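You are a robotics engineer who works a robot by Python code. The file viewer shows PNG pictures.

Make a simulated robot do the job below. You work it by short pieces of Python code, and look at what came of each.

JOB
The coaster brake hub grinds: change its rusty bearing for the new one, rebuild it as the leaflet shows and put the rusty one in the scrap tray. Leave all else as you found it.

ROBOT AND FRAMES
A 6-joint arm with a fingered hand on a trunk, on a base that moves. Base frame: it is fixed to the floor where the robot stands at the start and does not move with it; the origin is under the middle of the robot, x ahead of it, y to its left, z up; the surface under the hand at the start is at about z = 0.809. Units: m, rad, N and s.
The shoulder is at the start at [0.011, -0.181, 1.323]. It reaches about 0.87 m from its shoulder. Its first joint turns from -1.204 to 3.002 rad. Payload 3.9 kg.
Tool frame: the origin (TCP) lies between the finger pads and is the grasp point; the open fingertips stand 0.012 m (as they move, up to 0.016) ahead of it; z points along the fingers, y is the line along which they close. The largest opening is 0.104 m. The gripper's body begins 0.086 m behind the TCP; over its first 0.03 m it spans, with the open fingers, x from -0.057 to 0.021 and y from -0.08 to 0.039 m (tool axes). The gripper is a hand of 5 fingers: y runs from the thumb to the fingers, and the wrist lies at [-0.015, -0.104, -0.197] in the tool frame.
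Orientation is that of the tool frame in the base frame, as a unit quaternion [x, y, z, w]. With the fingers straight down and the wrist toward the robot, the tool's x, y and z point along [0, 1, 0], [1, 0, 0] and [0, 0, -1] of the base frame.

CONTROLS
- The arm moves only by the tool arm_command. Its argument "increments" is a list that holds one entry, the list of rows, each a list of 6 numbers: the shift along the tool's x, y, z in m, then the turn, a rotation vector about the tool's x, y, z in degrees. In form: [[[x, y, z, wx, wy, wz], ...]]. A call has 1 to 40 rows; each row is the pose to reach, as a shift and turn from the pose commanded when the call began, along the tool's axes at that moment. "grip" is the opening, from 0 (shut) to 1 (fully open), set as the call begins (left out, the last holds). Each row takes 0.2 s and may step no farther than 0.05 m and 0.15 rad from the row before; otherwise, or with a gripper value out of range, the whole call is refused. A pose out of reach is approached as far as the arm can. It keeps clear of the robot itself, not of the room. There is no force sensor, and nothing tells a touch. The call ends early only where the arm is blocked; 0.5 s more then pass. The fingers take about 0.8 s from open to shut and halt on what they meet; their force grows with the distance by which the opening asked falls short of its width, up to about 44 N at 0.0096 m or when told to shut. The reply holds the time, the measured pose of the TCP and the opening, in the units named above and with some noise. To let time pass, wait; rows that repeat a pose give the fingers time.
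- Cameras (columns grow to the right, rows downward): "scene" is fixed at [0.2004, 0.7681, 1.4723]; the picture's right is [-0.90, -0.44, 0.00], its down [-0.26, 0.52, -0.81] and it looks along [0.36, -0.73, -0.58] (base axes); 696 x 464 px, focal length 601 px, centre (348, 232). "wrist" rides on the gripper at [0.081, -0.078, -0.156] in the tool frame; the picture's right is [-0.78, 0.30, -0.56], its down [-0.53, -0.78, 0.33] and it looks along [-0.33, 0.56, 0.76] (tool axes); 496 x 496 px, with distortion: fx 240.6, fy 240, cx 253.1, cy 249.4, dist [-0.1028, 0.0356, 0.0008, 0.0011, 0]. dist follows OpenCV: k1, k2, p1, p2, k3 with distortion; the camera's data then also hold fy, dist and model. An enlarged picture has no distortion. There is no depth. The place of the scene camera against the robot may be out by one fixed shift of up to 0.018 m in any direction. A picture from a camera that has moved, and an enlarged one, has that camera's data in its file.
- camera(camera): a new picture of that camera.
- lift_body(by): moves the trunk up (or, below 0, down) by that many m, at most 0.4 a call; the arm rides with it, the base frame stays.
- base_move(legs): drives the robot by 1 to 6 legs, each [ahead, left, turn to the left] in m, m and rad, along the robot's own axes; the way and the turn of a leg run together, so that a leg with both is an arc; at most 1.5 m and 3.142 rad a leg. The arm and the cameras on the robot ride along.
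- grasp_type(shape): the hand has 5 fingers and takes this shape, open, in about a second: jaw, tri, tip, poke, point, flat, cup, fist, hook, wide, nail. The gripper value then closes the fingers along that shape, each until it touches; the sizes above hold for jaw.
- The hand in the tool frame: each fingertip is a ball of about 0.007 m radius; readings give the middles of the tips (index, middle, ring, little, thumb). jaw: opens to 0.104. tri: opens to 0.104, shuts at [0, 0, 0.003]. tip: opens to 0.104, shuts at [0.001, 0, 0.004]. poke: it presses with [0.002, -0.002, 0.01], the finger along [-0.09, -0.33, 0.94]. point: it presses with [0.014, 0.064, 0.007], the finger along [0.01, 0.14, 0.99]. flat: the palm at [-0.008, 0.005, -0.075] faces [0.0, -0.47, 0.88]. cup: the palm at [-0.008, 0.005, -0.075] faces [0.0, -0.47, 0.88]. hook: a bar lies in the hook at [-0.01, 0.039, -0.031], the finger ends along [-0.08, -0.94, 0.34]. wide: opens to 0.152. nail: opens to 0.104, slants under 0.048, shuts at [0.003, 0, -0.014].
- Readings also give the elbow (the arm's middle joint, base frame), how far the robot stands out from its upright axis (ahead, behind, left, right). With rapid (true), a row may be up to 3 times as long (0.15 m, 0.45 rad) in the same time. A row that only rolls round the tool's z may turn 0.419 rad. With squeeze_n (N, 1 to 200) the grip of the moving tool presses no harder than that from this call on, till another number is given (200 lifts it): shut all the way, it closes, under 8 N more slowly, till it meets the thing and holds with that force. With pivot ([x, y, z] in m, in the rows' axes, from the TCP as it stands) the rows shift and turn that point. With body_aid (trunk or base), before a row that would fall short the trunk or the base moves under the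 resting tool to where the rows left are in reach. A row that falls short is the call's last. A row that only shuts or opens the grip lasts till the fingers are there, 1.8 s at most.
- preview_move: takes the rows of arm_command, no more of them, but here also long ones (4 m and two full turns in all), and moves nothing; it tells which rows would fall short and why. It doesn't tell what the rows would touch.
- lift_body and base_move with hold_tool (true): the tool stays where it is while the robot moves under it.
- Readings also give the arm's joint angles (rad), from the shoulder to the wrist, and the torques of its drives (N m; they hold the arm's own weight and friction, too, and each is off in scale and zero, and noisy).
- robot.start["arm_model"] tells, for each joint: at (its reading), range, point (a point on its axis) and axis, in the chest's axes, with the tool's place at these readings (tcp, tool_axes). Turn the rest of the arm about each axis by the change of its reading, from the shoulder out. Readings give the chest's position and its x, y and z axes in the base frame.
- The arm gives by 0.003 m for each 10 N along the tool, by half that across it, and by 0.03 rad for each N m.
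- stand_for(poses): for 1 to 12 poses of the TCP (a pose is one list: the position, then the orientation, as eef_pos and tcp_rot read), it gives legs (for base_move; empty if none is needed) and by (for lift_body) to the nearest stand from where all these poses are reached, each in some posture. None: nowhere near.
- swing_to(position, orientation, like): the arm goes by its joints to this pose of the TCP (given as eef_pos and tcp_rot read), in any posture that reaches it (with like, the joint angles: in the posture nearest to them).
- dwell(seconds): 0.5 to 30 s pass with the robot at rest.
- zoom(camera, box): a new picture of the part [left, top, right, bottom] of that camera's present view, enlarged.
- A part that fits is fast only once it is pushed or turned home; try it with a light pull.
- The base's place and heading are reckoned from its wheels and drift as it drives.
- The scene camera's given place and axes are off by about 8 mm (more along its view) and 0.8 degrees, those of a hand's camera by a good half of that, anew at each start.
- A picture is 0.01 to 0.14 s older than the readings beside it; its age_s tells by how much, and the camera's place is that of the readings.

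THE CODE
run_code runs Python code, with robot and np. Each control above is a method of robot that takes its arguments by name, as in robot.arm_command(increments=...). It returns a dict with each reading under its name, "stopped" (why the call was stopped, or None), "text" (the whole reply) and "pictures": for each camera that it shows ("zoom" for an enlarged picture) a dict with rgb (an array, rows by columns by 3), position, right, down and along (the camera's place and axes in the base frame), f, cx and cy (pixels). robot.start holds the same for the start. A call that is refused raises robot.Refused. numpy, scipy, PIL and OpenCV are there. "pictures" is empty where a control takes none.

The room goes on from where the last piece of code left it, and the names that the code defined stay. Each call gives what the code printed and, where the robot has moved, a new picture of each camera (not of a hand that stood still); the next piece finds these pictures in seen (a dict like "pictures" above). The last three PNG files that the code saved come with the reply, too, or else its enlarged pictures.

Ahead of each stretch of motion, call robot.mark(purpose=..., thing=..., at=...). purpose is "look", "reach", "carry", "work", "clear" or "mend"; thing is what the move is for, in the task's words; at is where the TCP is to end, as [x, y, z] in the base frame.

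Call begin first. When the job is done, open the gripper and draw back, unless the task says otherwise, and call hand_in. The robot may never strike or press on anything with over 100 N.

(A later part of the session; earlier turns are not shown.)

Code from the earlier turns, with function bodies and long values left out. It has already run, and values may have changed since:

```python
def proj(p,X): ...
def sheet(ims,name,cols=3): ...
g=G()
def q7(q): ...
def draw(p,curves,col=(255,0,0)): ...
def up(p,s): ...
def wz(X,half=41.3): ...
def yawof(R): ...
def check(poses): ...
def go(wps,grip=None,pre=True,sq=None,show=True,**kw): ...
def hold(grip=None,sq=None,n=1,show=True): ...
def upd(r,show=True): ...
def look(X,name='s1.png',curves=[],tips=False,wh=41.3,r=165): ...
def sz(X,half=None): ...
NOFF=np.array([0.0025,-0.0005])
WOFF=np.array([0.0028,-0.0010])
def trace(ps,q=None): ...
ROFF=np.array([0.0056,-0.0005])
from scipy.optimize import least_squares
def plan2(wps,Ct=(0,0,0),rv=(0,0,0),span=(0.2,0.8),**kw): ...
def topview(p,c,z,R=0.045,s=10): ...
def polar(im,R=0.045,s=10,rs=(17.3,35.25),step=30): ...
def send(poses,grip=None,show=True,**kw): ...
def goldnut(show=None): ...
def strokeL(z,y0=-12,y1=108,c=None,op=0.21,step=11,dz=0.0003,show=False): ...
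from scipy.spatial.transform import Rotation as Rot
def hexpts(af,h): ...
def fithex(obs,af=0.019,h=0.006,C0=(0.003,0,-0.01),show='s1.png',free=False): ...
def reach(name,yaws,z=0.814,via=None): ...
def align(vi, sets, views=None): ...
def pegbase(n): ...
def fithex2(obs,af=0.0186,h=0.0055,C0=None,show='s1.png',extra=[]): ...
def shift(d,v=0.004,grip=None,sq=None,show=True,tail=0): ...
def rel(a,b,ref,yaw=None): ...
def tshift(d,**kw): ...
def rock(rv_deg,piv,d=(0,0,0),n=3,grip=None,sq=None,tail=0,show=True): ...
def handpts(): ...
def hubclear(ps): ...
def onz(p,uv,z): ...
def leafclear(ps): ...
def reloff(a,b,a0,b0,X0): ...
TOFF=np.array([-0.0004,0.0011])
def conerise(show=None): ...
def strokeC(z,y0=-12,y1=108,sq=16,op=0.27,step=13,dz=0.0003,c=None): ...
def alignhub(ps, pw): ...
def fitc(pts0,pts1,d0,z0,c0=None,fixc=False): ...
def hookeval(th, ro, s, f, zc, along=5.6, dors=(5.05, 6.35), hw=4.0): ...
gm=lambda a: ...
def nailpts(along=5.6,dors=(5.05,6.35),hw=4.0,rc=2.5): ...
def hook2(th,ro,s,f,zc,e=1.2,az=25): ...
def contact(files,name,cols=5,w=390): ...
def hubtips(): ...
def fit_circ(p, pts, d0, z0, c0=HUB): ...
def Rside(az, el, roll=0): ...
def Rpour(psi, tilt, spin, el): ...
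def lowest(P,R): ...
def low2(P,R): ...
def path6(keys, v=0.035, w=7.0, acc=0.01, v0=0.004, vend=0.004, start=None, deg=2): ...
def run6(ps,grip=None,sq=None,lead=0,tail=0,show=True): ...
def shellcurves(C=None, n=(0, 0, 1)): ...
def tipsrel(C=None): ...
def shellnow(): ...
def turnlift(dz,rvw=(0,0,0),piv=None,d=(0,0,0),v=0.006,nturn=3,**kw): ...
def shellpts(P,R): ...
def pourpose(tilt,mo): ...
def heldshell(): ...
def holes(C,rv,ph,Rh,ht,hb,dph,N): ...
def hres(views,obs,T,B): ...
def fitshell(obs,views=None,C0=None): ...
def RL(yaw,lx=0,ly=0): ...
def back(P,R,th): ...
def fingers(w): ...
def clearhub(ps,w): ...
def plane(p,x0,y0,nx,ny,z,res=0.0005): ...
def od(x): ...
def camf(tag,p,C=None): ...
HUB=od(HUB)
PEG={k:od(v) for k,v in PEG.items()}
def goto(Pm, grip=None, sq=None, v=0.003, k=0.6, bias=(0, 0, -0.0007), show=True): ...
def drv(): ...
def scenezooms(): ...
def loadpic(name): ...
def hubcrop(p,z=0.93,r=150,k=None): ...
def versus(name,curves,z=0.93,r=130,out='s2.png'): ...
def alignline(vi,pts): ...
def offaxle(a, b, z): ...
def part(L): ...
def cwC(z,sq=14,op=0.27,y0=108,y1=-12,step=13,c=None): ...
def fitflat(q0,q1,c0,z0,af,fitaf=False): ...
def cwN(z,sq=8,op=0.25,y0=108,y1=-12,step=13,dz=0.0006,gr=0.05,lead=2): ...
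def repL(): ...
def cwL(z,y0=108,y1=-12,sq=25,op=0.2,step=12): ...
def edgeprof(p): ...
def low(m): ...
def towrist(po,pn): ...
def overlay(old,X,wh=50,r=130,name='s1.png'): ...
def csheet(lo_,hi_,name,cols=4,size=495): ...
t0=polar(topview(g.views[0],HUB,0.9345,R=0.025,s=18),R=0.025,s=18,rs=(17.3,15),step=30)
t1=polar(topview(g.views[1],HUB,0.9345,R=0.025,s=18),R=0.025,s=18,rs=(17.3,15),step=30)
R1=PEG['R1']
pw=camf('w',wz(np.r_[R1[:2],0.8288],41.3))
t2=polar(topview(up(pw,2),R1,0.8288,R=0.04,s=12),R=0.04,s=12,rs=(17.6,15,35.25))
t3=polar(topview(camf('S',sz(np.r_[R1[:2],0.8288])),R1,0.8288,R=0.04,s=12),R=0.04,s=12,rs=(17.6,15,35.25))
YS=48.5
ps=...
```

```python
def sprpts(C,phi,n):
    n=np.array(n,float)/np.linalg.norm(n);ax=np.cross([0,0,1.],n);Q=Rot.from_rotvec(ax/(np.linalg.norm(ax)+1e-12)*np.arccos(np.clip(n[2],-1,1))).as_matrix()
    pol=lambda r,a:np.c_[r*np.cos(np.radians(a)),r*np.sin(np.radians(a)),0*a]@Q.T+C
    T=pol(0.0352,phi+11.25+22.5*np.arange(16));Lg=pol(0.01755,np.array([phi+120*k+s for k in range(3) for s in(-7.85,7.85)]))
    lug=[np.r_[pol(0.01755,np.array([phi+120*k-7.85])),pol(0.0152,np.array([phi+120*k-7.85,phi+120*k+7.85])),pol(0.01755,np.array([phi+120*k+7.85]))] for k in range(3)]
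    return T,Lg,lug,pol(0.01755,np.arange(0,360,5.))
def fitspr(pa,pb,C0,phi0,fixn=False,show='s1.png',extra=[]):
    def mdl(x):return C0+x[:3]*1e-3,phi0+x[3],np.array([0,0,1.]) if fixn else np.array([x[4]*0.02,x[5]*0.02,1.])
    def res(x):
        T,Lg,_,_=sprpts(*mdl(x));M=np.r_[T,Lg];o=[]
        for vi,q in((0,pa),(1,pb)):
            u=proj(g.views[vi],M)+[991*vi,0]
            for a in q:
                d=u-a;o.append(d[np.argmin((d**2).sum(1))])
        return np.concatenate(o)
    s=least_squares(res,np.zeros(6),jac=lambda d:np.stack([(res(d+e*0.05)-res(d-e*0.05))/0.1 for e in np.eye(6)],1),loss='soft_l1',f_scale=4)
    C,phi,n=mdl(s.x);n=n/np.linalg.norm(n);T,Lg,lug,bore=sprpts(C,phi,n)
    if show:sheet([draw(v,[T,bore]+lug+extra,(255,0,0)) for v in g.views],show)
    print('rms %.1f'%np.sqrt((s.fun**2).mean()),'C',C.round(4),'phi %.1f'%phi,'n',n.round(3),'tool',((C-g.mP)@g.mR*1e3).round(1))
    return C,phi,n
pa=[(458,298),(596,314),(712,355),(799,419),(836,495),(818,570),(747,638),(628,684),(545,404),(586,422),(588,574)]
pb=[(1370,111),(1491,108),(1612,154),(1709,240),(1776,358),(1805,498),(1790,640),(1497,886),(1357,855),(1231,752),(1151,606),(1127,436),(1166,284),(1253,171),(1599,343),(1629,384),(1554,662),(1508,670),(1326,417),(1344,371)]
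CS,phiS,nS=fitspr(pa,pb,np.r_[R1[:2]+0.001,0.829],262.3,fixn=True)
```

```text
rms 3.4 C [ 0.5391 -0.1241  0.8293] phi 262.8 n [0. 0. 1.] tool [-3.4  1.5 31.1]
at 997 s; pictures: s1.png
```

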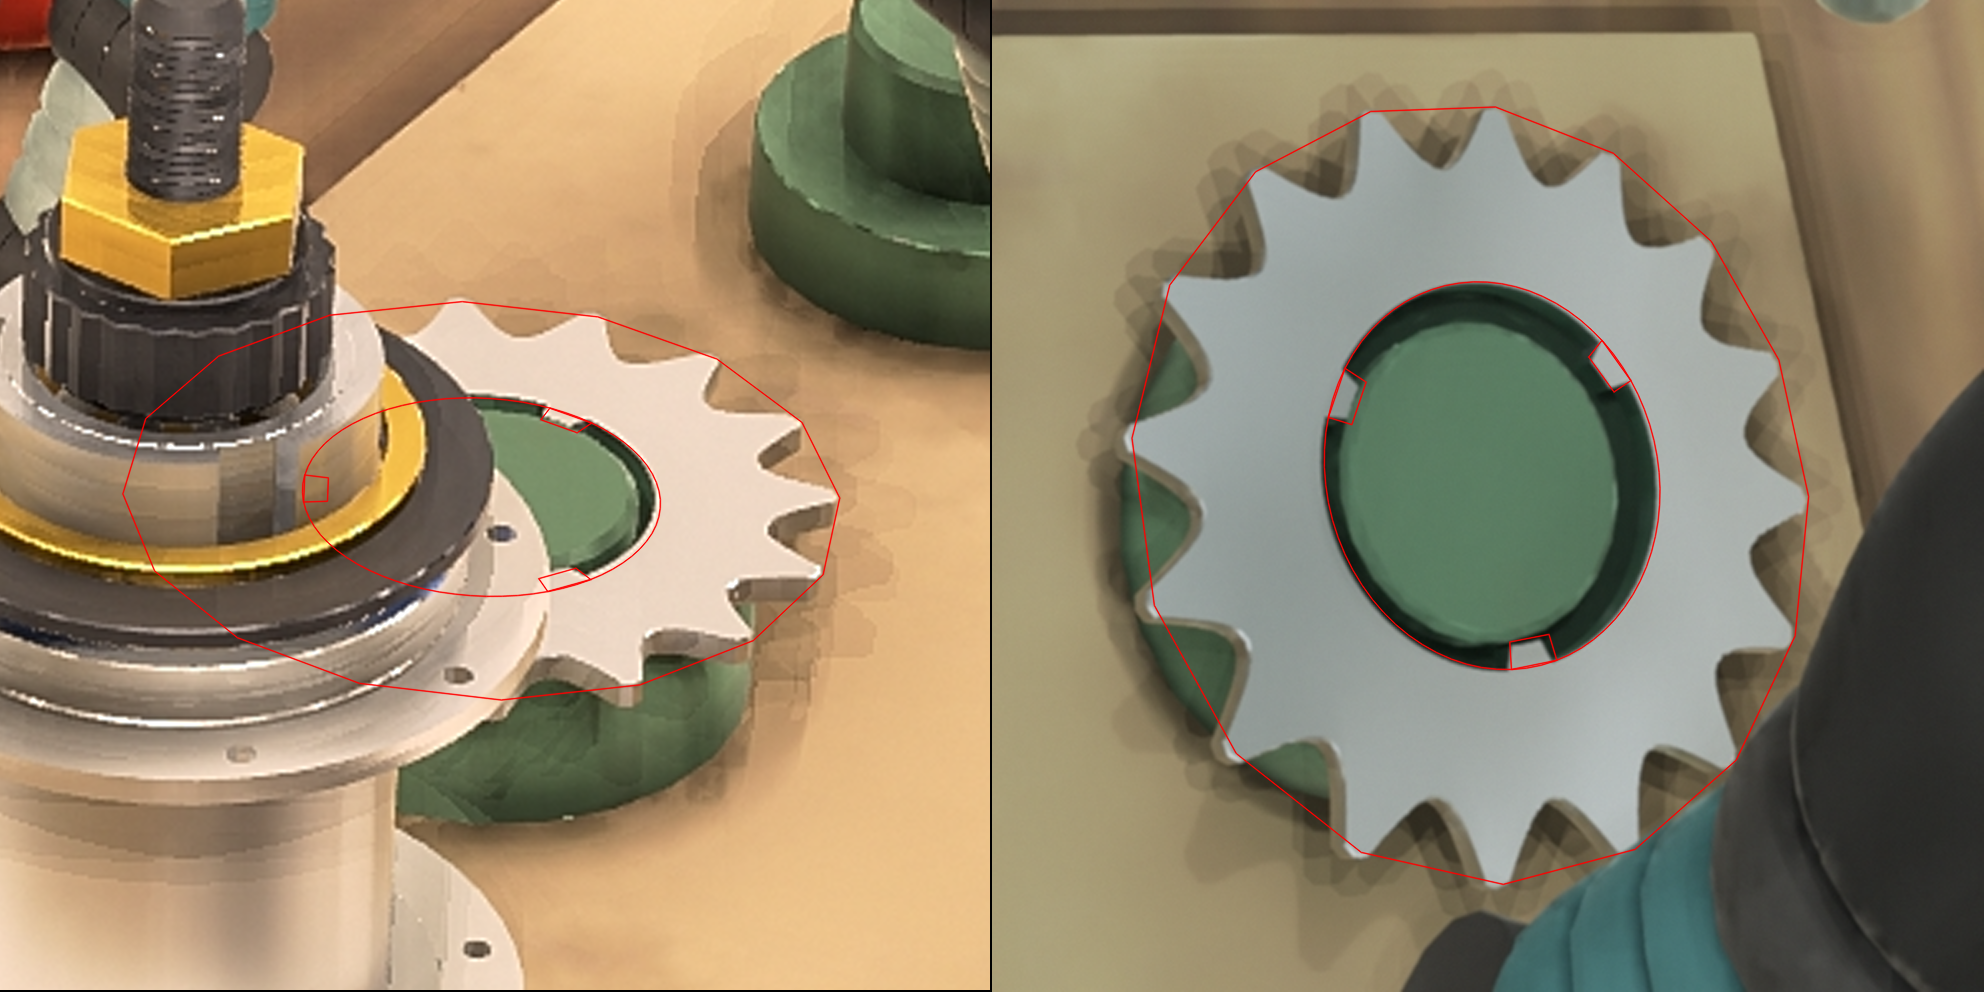

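```python
P1=np.array([CS[0]+0.0032,CS[1]-0.0008,0.8330])
go([(P1[0],P1[1],0.848,YS),(P1[0],P1[1],P1[2],YS)],grip=0.76,v=0.007,acc=0.003,vend=0.002)
look(np.r_[CS[:2],0.829],'s1.png',wh=60,r=165,tips=True)
T=tipsrel(CS);print((CS-g.mP)@g.mR*1e3)
```

```text
t 998.3  pos [ 0.5387 -0.1261  0.8334] yaw 48.6 err [-3.6 -1.2  0.4] [0.34 0.03 0.14] w 0.0777 tq [6.83, 14.85, 6.78, -0.18, 0.6, -0.05] tips [[9.2, 43.8, 3.3], [-8.9, 42.6, 4.5], [-0.7, -42.5, 3.4]]
tips rel [[21.7, 37.0, 1.0], [34.5, 24.1, -0.3], [14.0, -24.2, 62.9], [21.7, -31.4, 69.8], [-27.9, -34.3, 0.5]]
[1.0239 1.7033 4.1053]
at 998 s; pictures: scene, wrist, s1.png
```

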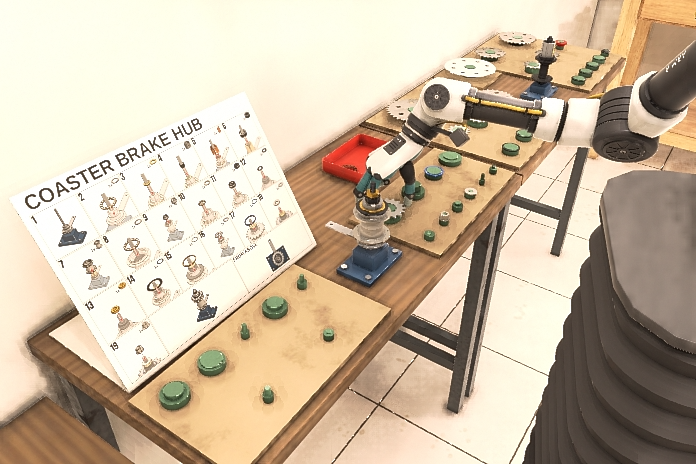

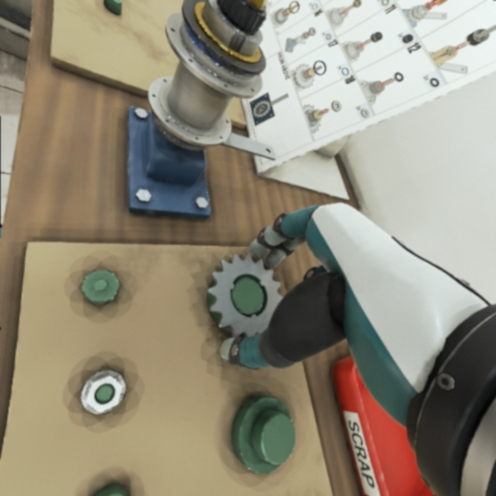

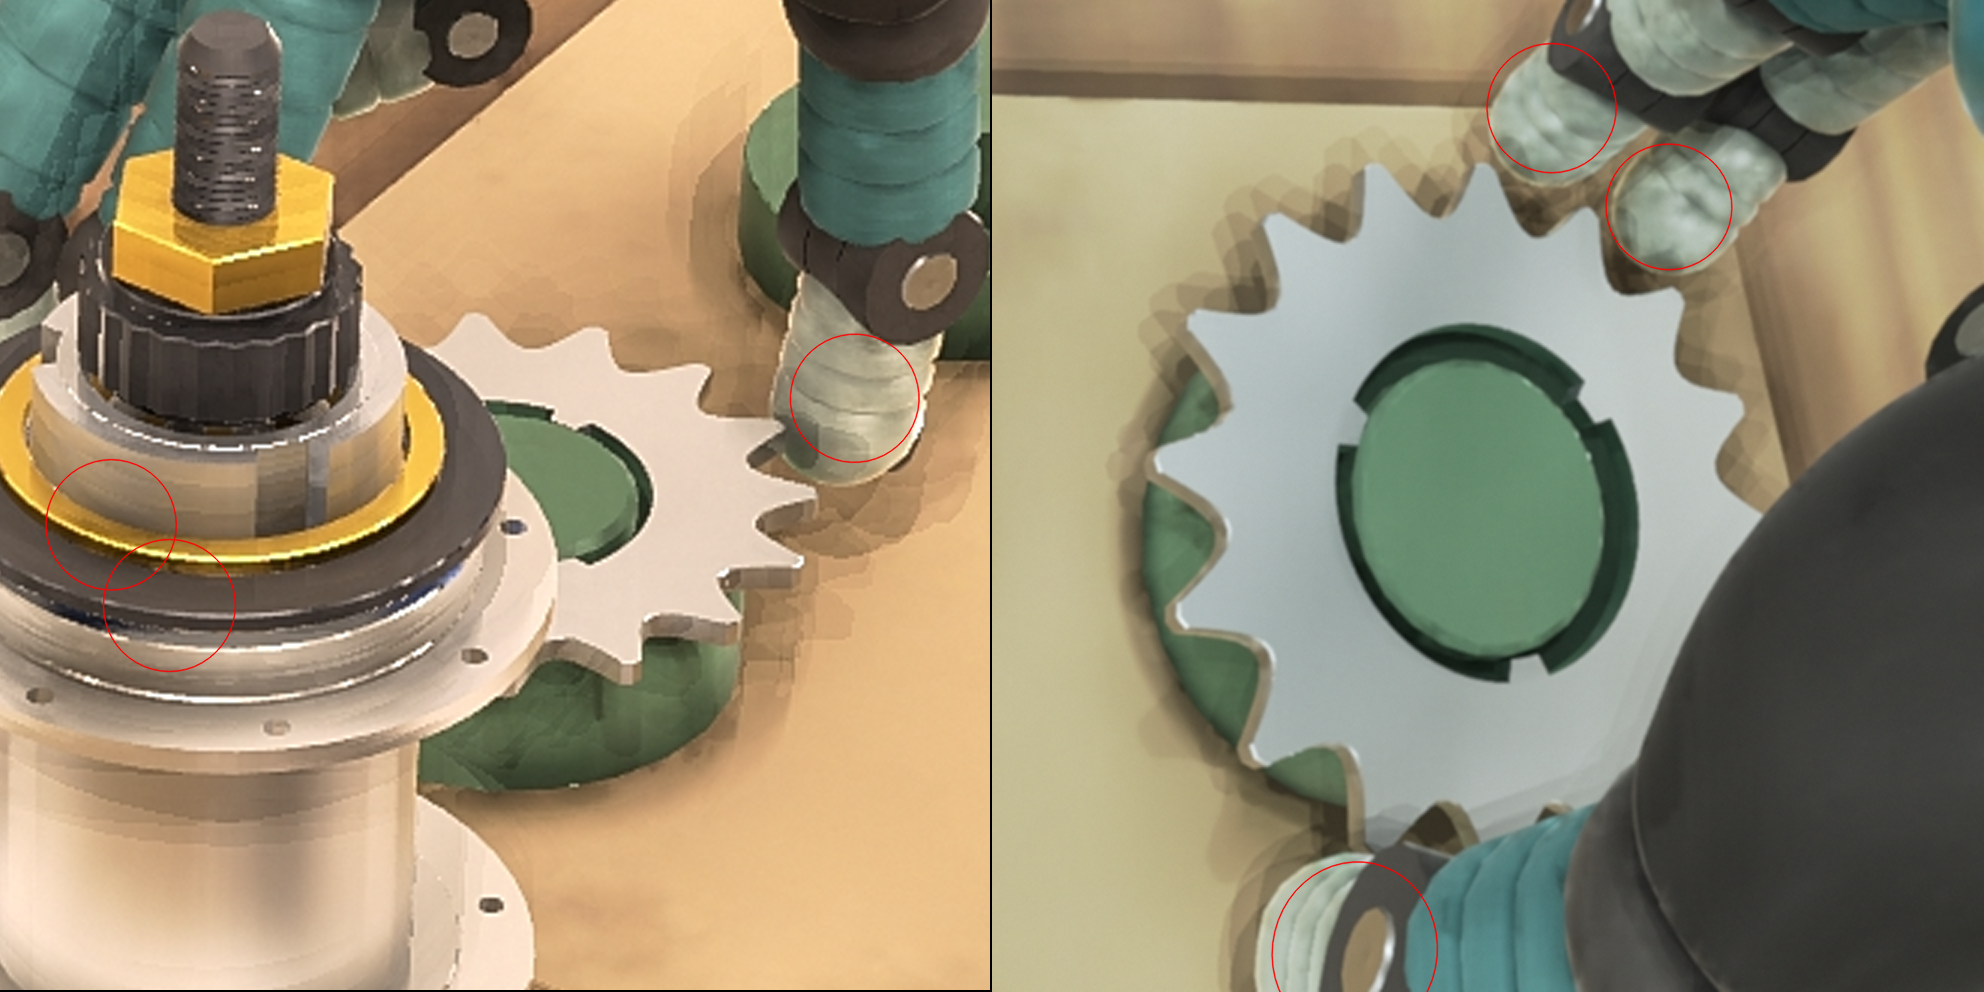

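```python
tshift([0.8,1.2,0.8],v=0.0012)
hold(0.655,6,n=2)
look(np.r_[CS[:2],0.829],'s1.png',wh=60,r=165,tips=True,curves=[sprpts(CS,phiS,[0,0,1])[0]])
T=tipsrel(CS);print((CS-g.mP)@g.mR*1e3,np.hypot(T[[0,1,4],0],T[[0,1,4],1]))
```

```text
t 999.0  pos [ 0.5408 -0.1237  0.8313] yaw 48.6 err [-1.6 -0.2 -0.9] [0.25 0.06 0.15] w 0.0805 tq [7.14, 14.06, 6.69, -0.22, 0.57, -0.06] tips [[9.1, 46.2, 3.7], [-9.3, 46.3, 4.2], [0.3, -48.7, 3.3]]
t 1000.3  pos [ 0.5408 -0.1239  0.8314] yaw 48.6 err [-1.7 -0.5 -0.8] [0.23 0.05 0.14] w 0.0695 tq [6.87, 14.02, 6.31, -0.23, 0.57, -0.06] tips [[9.1, 41.5, 4.2], [-8.6, 41.1, 3.6], [-0.7, -42.2, 2.9]]
tips rel [[22.3, 37.3, -1.9], [35.3, 25.3, -1.4], [15.7, -21.5, 56.7], [24.1, -30.3, 63.3], [-25.7, -32.0, -0.9]]
[ 1.1838 -1.2343  2.1548] [43.4674 43.4525 41.0069]
at 1000 s; pictures: scene, wrist, s1.png
```

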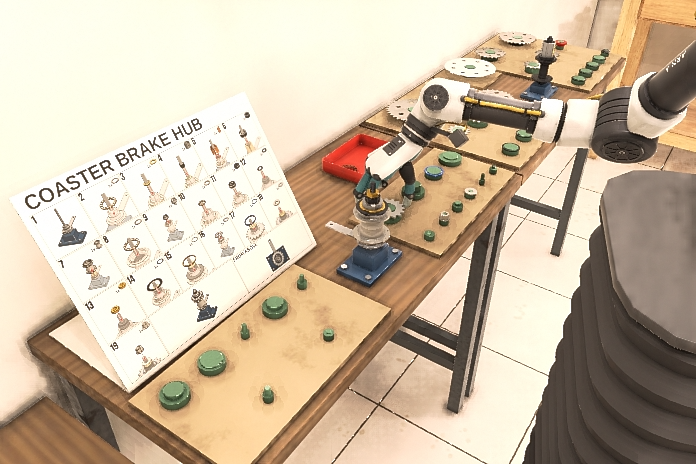

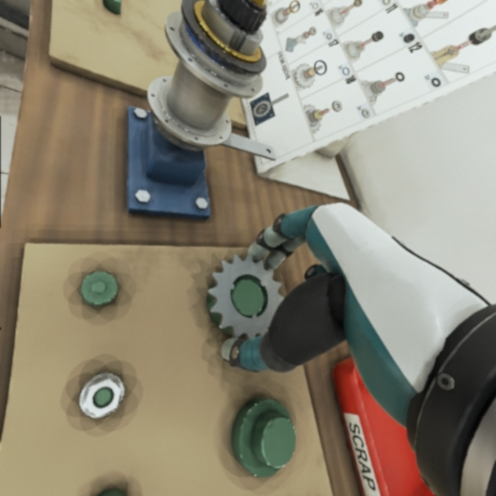

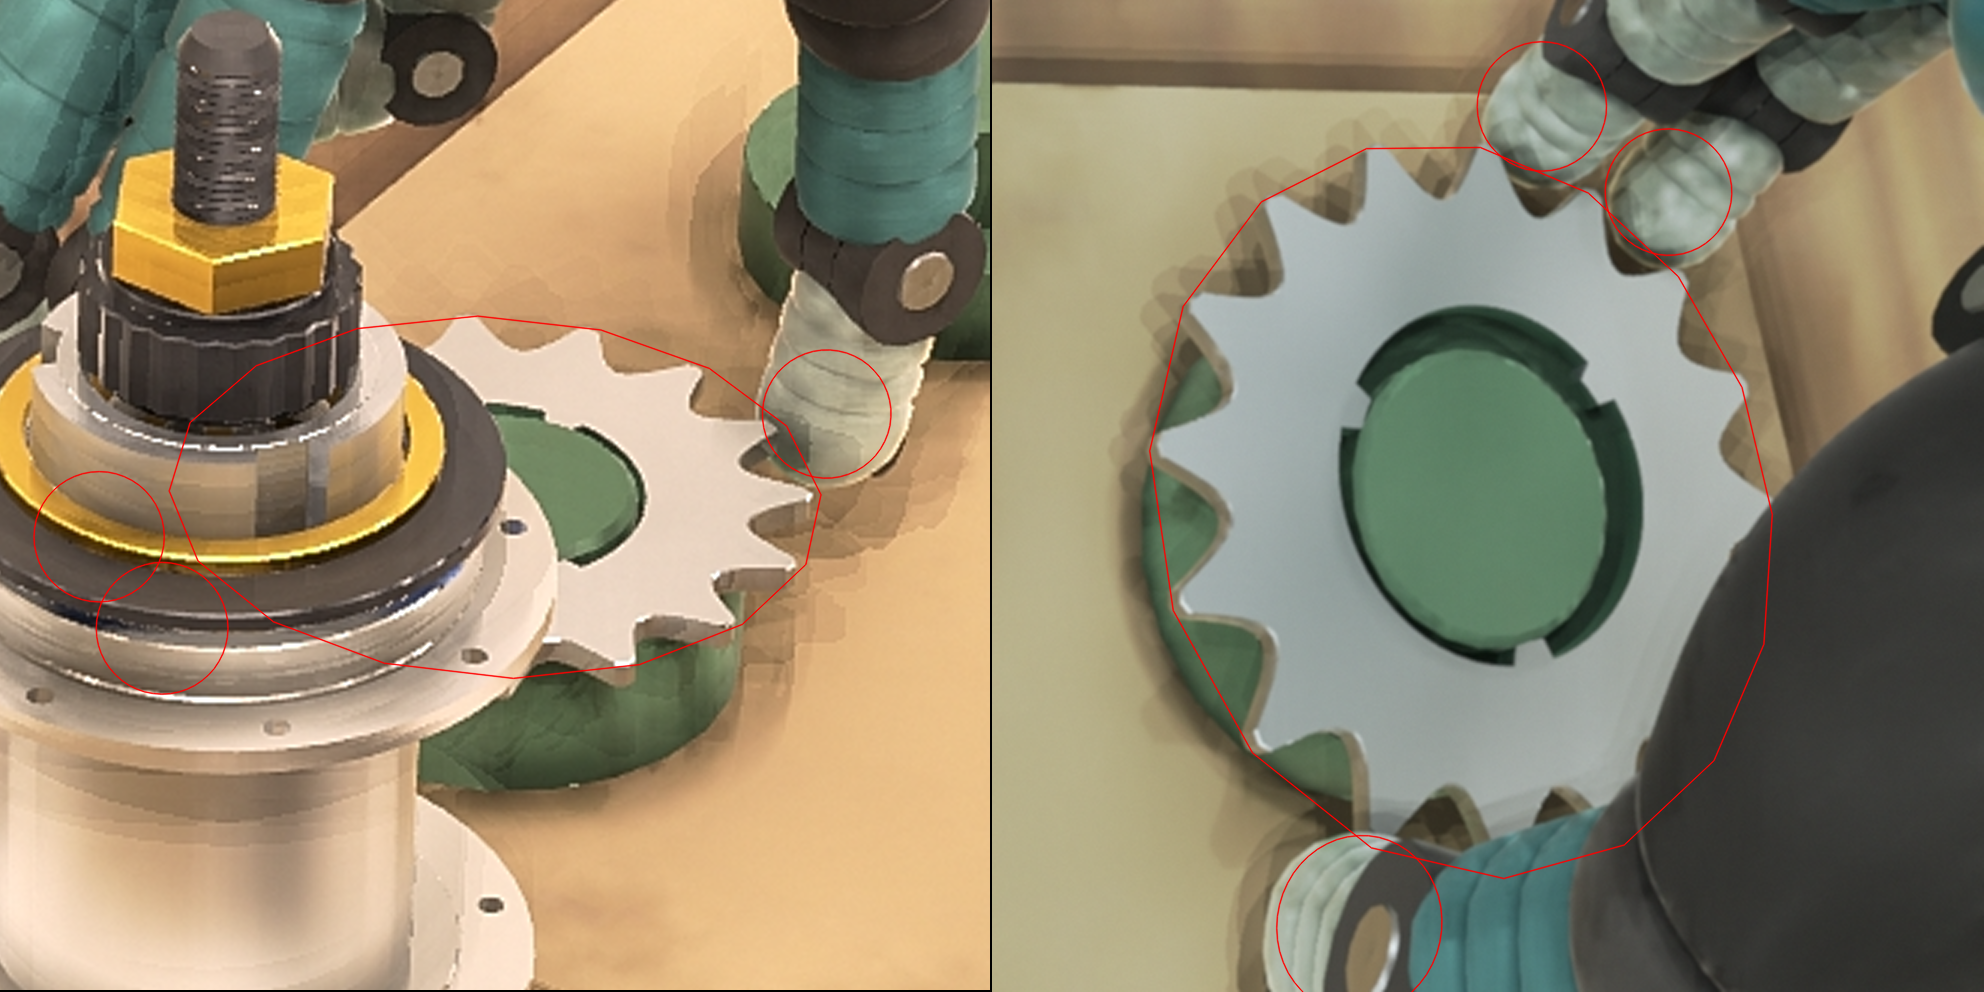

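```python
tshift([0.3,-0.7,-0.7],v=0.001,show=False)
hold(0.622,5,n=3)
look(np.r_[CS[:2],0.829],'s1.png',wh=60,r=165,tips=True,curves=[sprpts(CS,phiS,[0,0,1])[0]])
T=tipsrel(CS);print((CS-g.mP)@g.mR*1e3,np.hypot(T[[0,1,4],0],T[[0,1,4],1]))
```

```text
t 1002.4  pos [ 0.5395 -0.1227  0.8331] yaw 48.7 err [-2.3  1.1  0.2] [ 0.37 -0.07  0.22] w 0.0648 tq [6.67, 14.98, 6.21, -0.23, 0.53, -0.11] tips [[9.5, 39.1, 3.1], [-9.3, 39.5, 4.2], [0.0, -39.8, 2.9]]
tips rel [[19.1, 37.0, 0.9], [33.5, 25.0, -0.2], [14.7, -19.6, 63.9], [23.1, -29.5, 70.4], [-25.9, -28.5, 0.7]]
[-0.621  -1.3185  3.778 ] [41.6613 41.7325 38.4908]
at 1002 s; pictures: scene, wrist, s1.png
```

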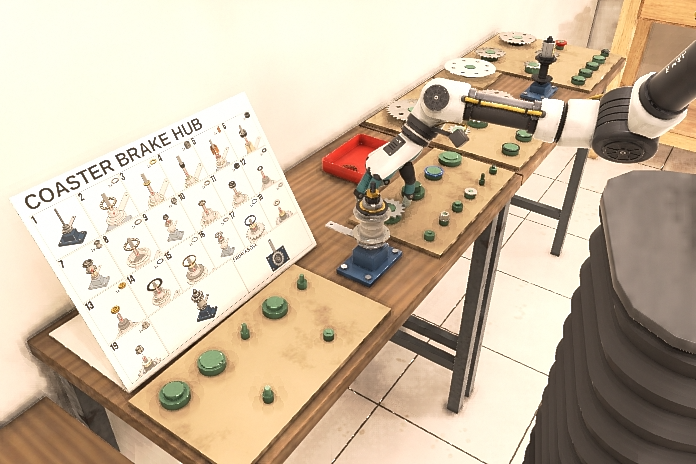

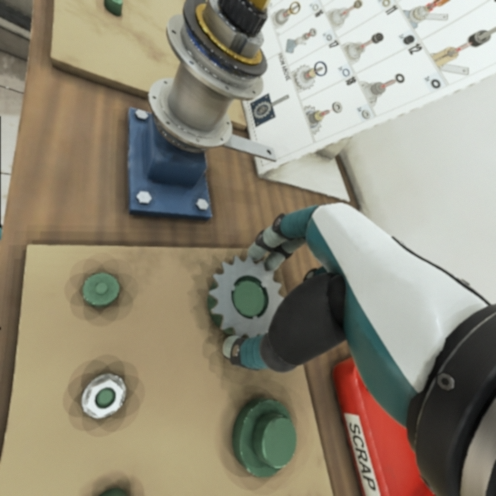

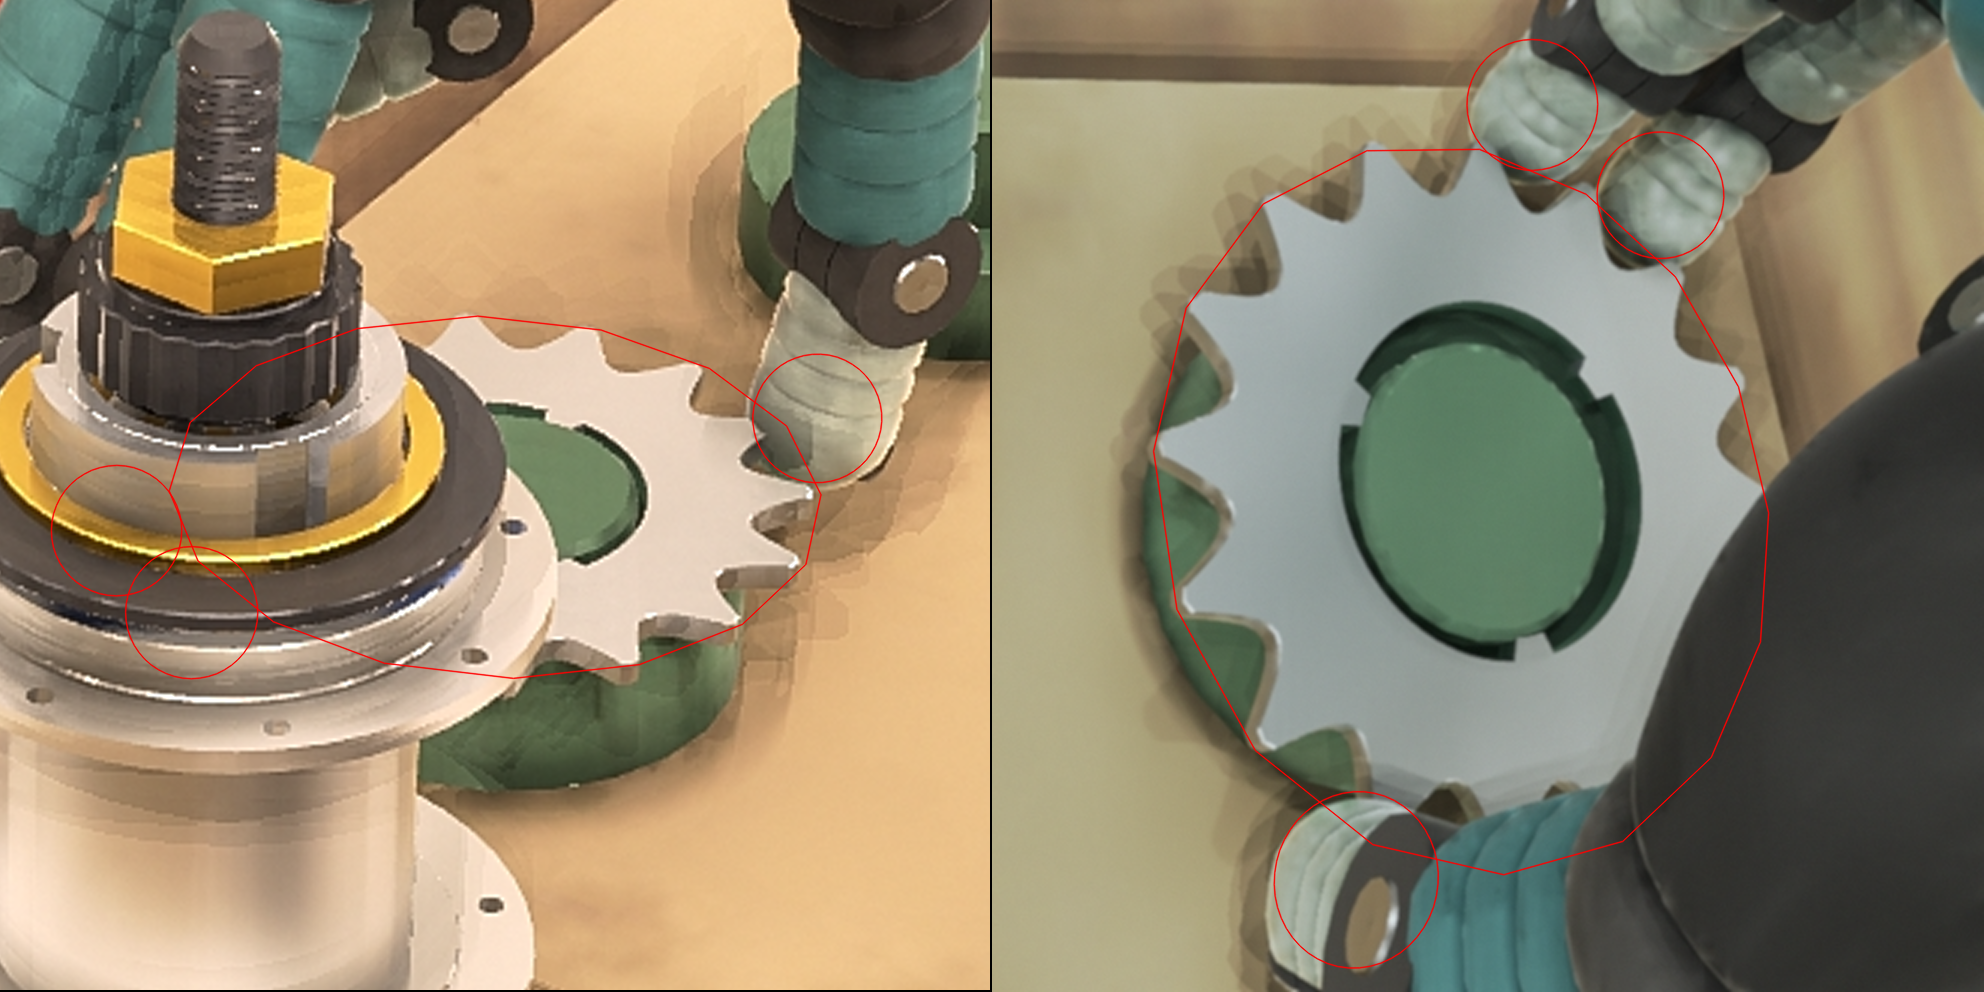

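```python
hold(0.588,5,n=3)
look(np.r_[CS[:2],0.829],'s1.png',wh=60,r=165,tips=True,curves=[sprpts(CS,phiS,[0,0,1])[0]])
T=tipsrel(CS);print((CS-g.mP)@g.mR*1e3,np.hypot(T[[0,1,4],0],T[[0,1,4],1]))
```

```text
t 1003.2  pos [ 0.5394 -0.1228  0.8329] yaw 48.7 err [-2.4  1.   0. ] [ 0.35 -0.04  0.22] w 0.0642 tq [6.77, 14.25, 6.25, -0.16, 0.7, -0.03] tips [[7.9, 39.5, 4.3], [-9.3, 39.5, 4.2], [-0.2, -38.9, 2.4]]
tips rel [[20.4, 36.2, -0.4], [33.4, 24.9, -0.4], [15.5, -20.1, 66.3], [24.1, -28.1, 72.8], [-25.2, -28.0, 1.0]]
[-0.6412 -1.2202  3.6203] [41.6095 41.6327 37.688 ]
at 1003 s; pictures: scene, wrist, s1.png
```

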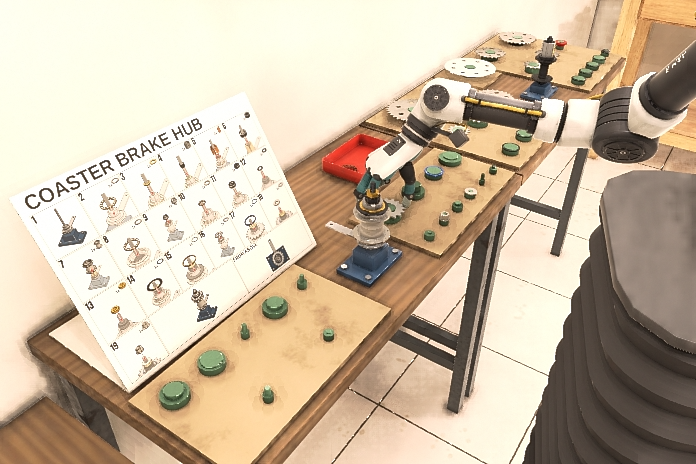

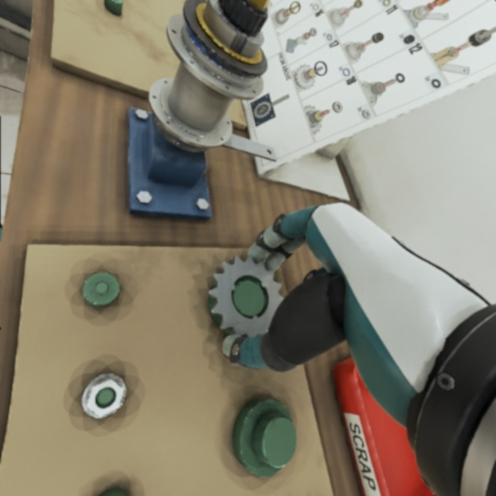

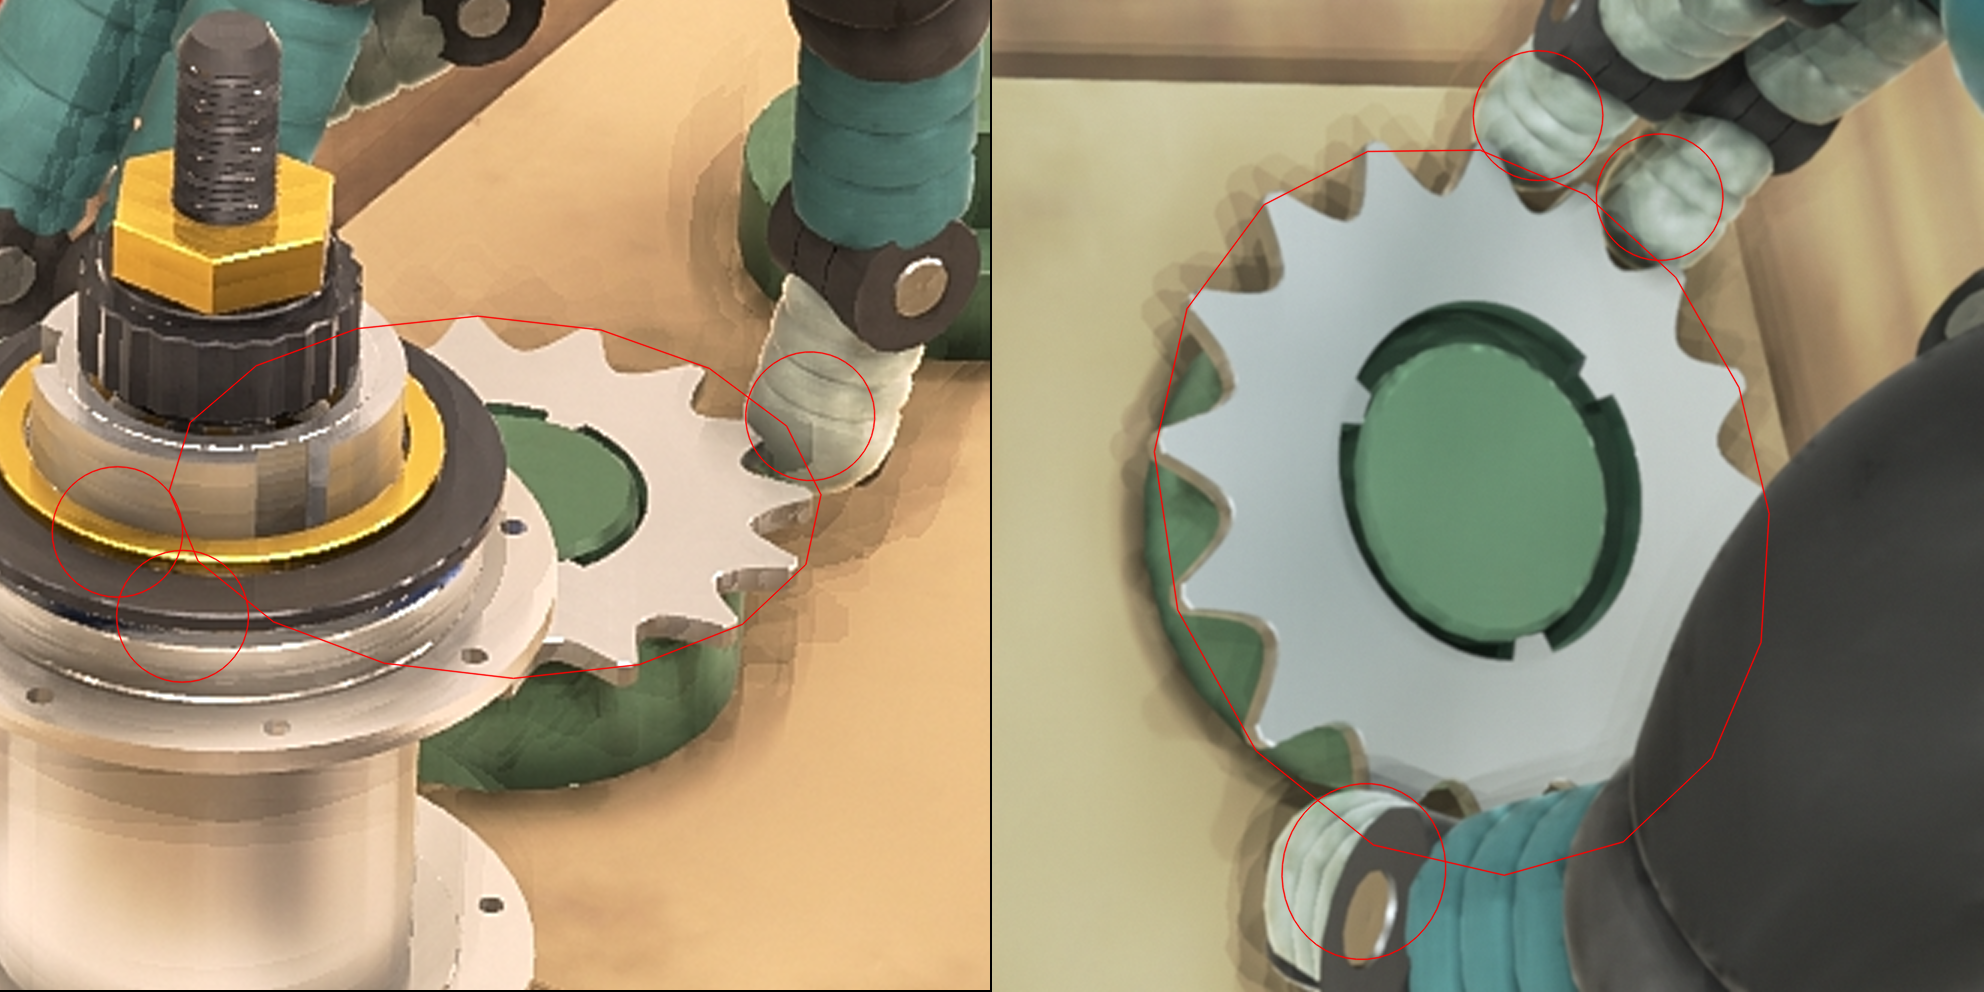

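```python
robot.mark(purpose='carry',thing='sprocket 16',at=[0.513,0.015,0.932])
P=g.P.copy();d=g.R@np.array([0.0002,-0.0009,0])
send([(P+d*a+[0,0,z],g.R) for a,z in ((0.7,0.0006),(1,0.002),(1,0.004),(1,0.0065),(1,0.009))])
look(np.r_[CS[:2],0.837],'s1.png',wh=60,r=165)
```

```text
t 1004.7  pos [ 0.539  -0.1253  0.8411] yaw 48.6 err [-2.  -0.9 -0.8] [0.26 0.1  0.1 ] w 0.0642 tq [6.69, 15.85, 6.4, -0.26, 0.78, -0.03] tips [[9.1, 38.6, 4.1], [-9.3, 39.5, 4.2], [-0.2, -38.9, 2.4]]
at 1005 s; pictures: scene, wrist, s1.png
```

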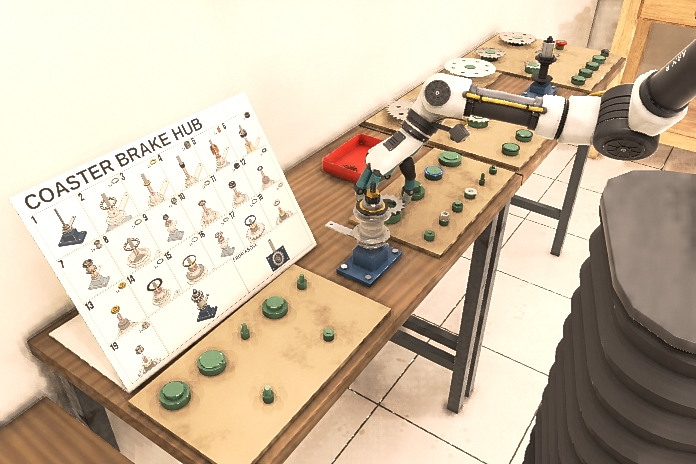

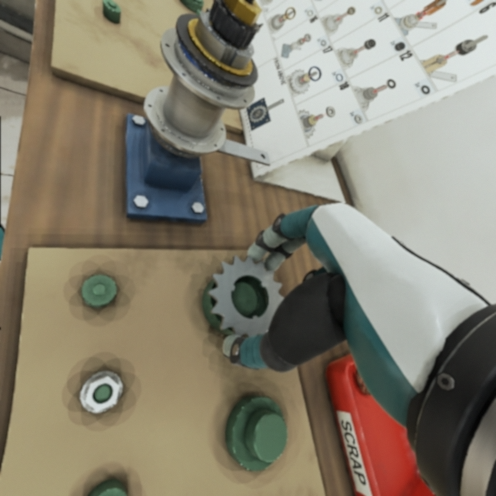

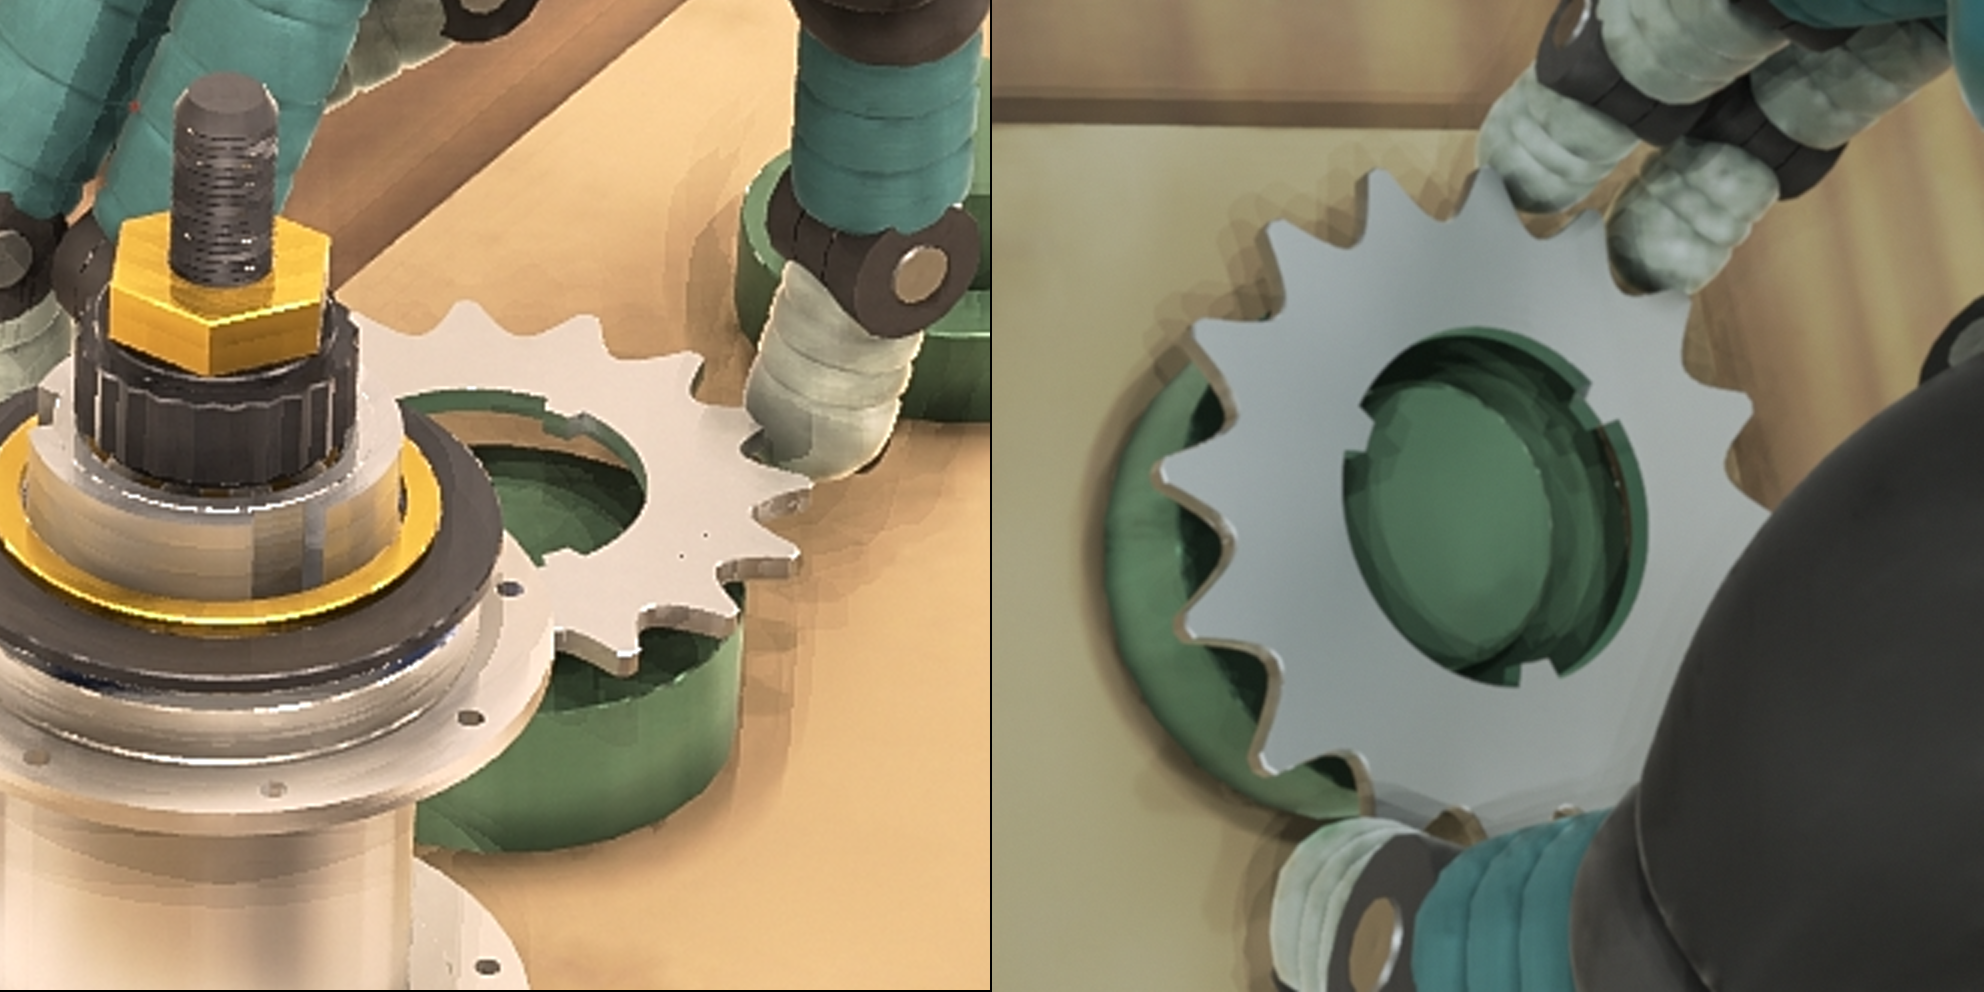

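```python
print(g.P, g.mP, yawof(g.R))
print(CS, phiS, YS, NOFF, WOFF, ROFF, TOFF)
```

```text
[ 0.541  -0.1243  0.8419] [ 0.539  -0.1253  0.8411] 48.50000000000001
[ 0.5391 -0.1241  0.8293] 262.7558837350131 48.5 [ 0.0025 -0.0005] [ 0.0028 -0.001 ] [ 0.0056 -0.0005] [-0.0004  0.0011]
at 1005 s; pictures: none, as the robot has not moved
```

```python
X=np.r_[CS[:2],0.837]
T,Lg,lug,bore=sprpts(X,phiS,[0,0,1])
look(X,'s1.png',wh=60,r=165)
sheet([draw(v,[T,bore]+lug,(255,0,0)) for v in g.views],'s2.png')
```

```text
at 1005 s; pictures: s1.png, s2.png
```

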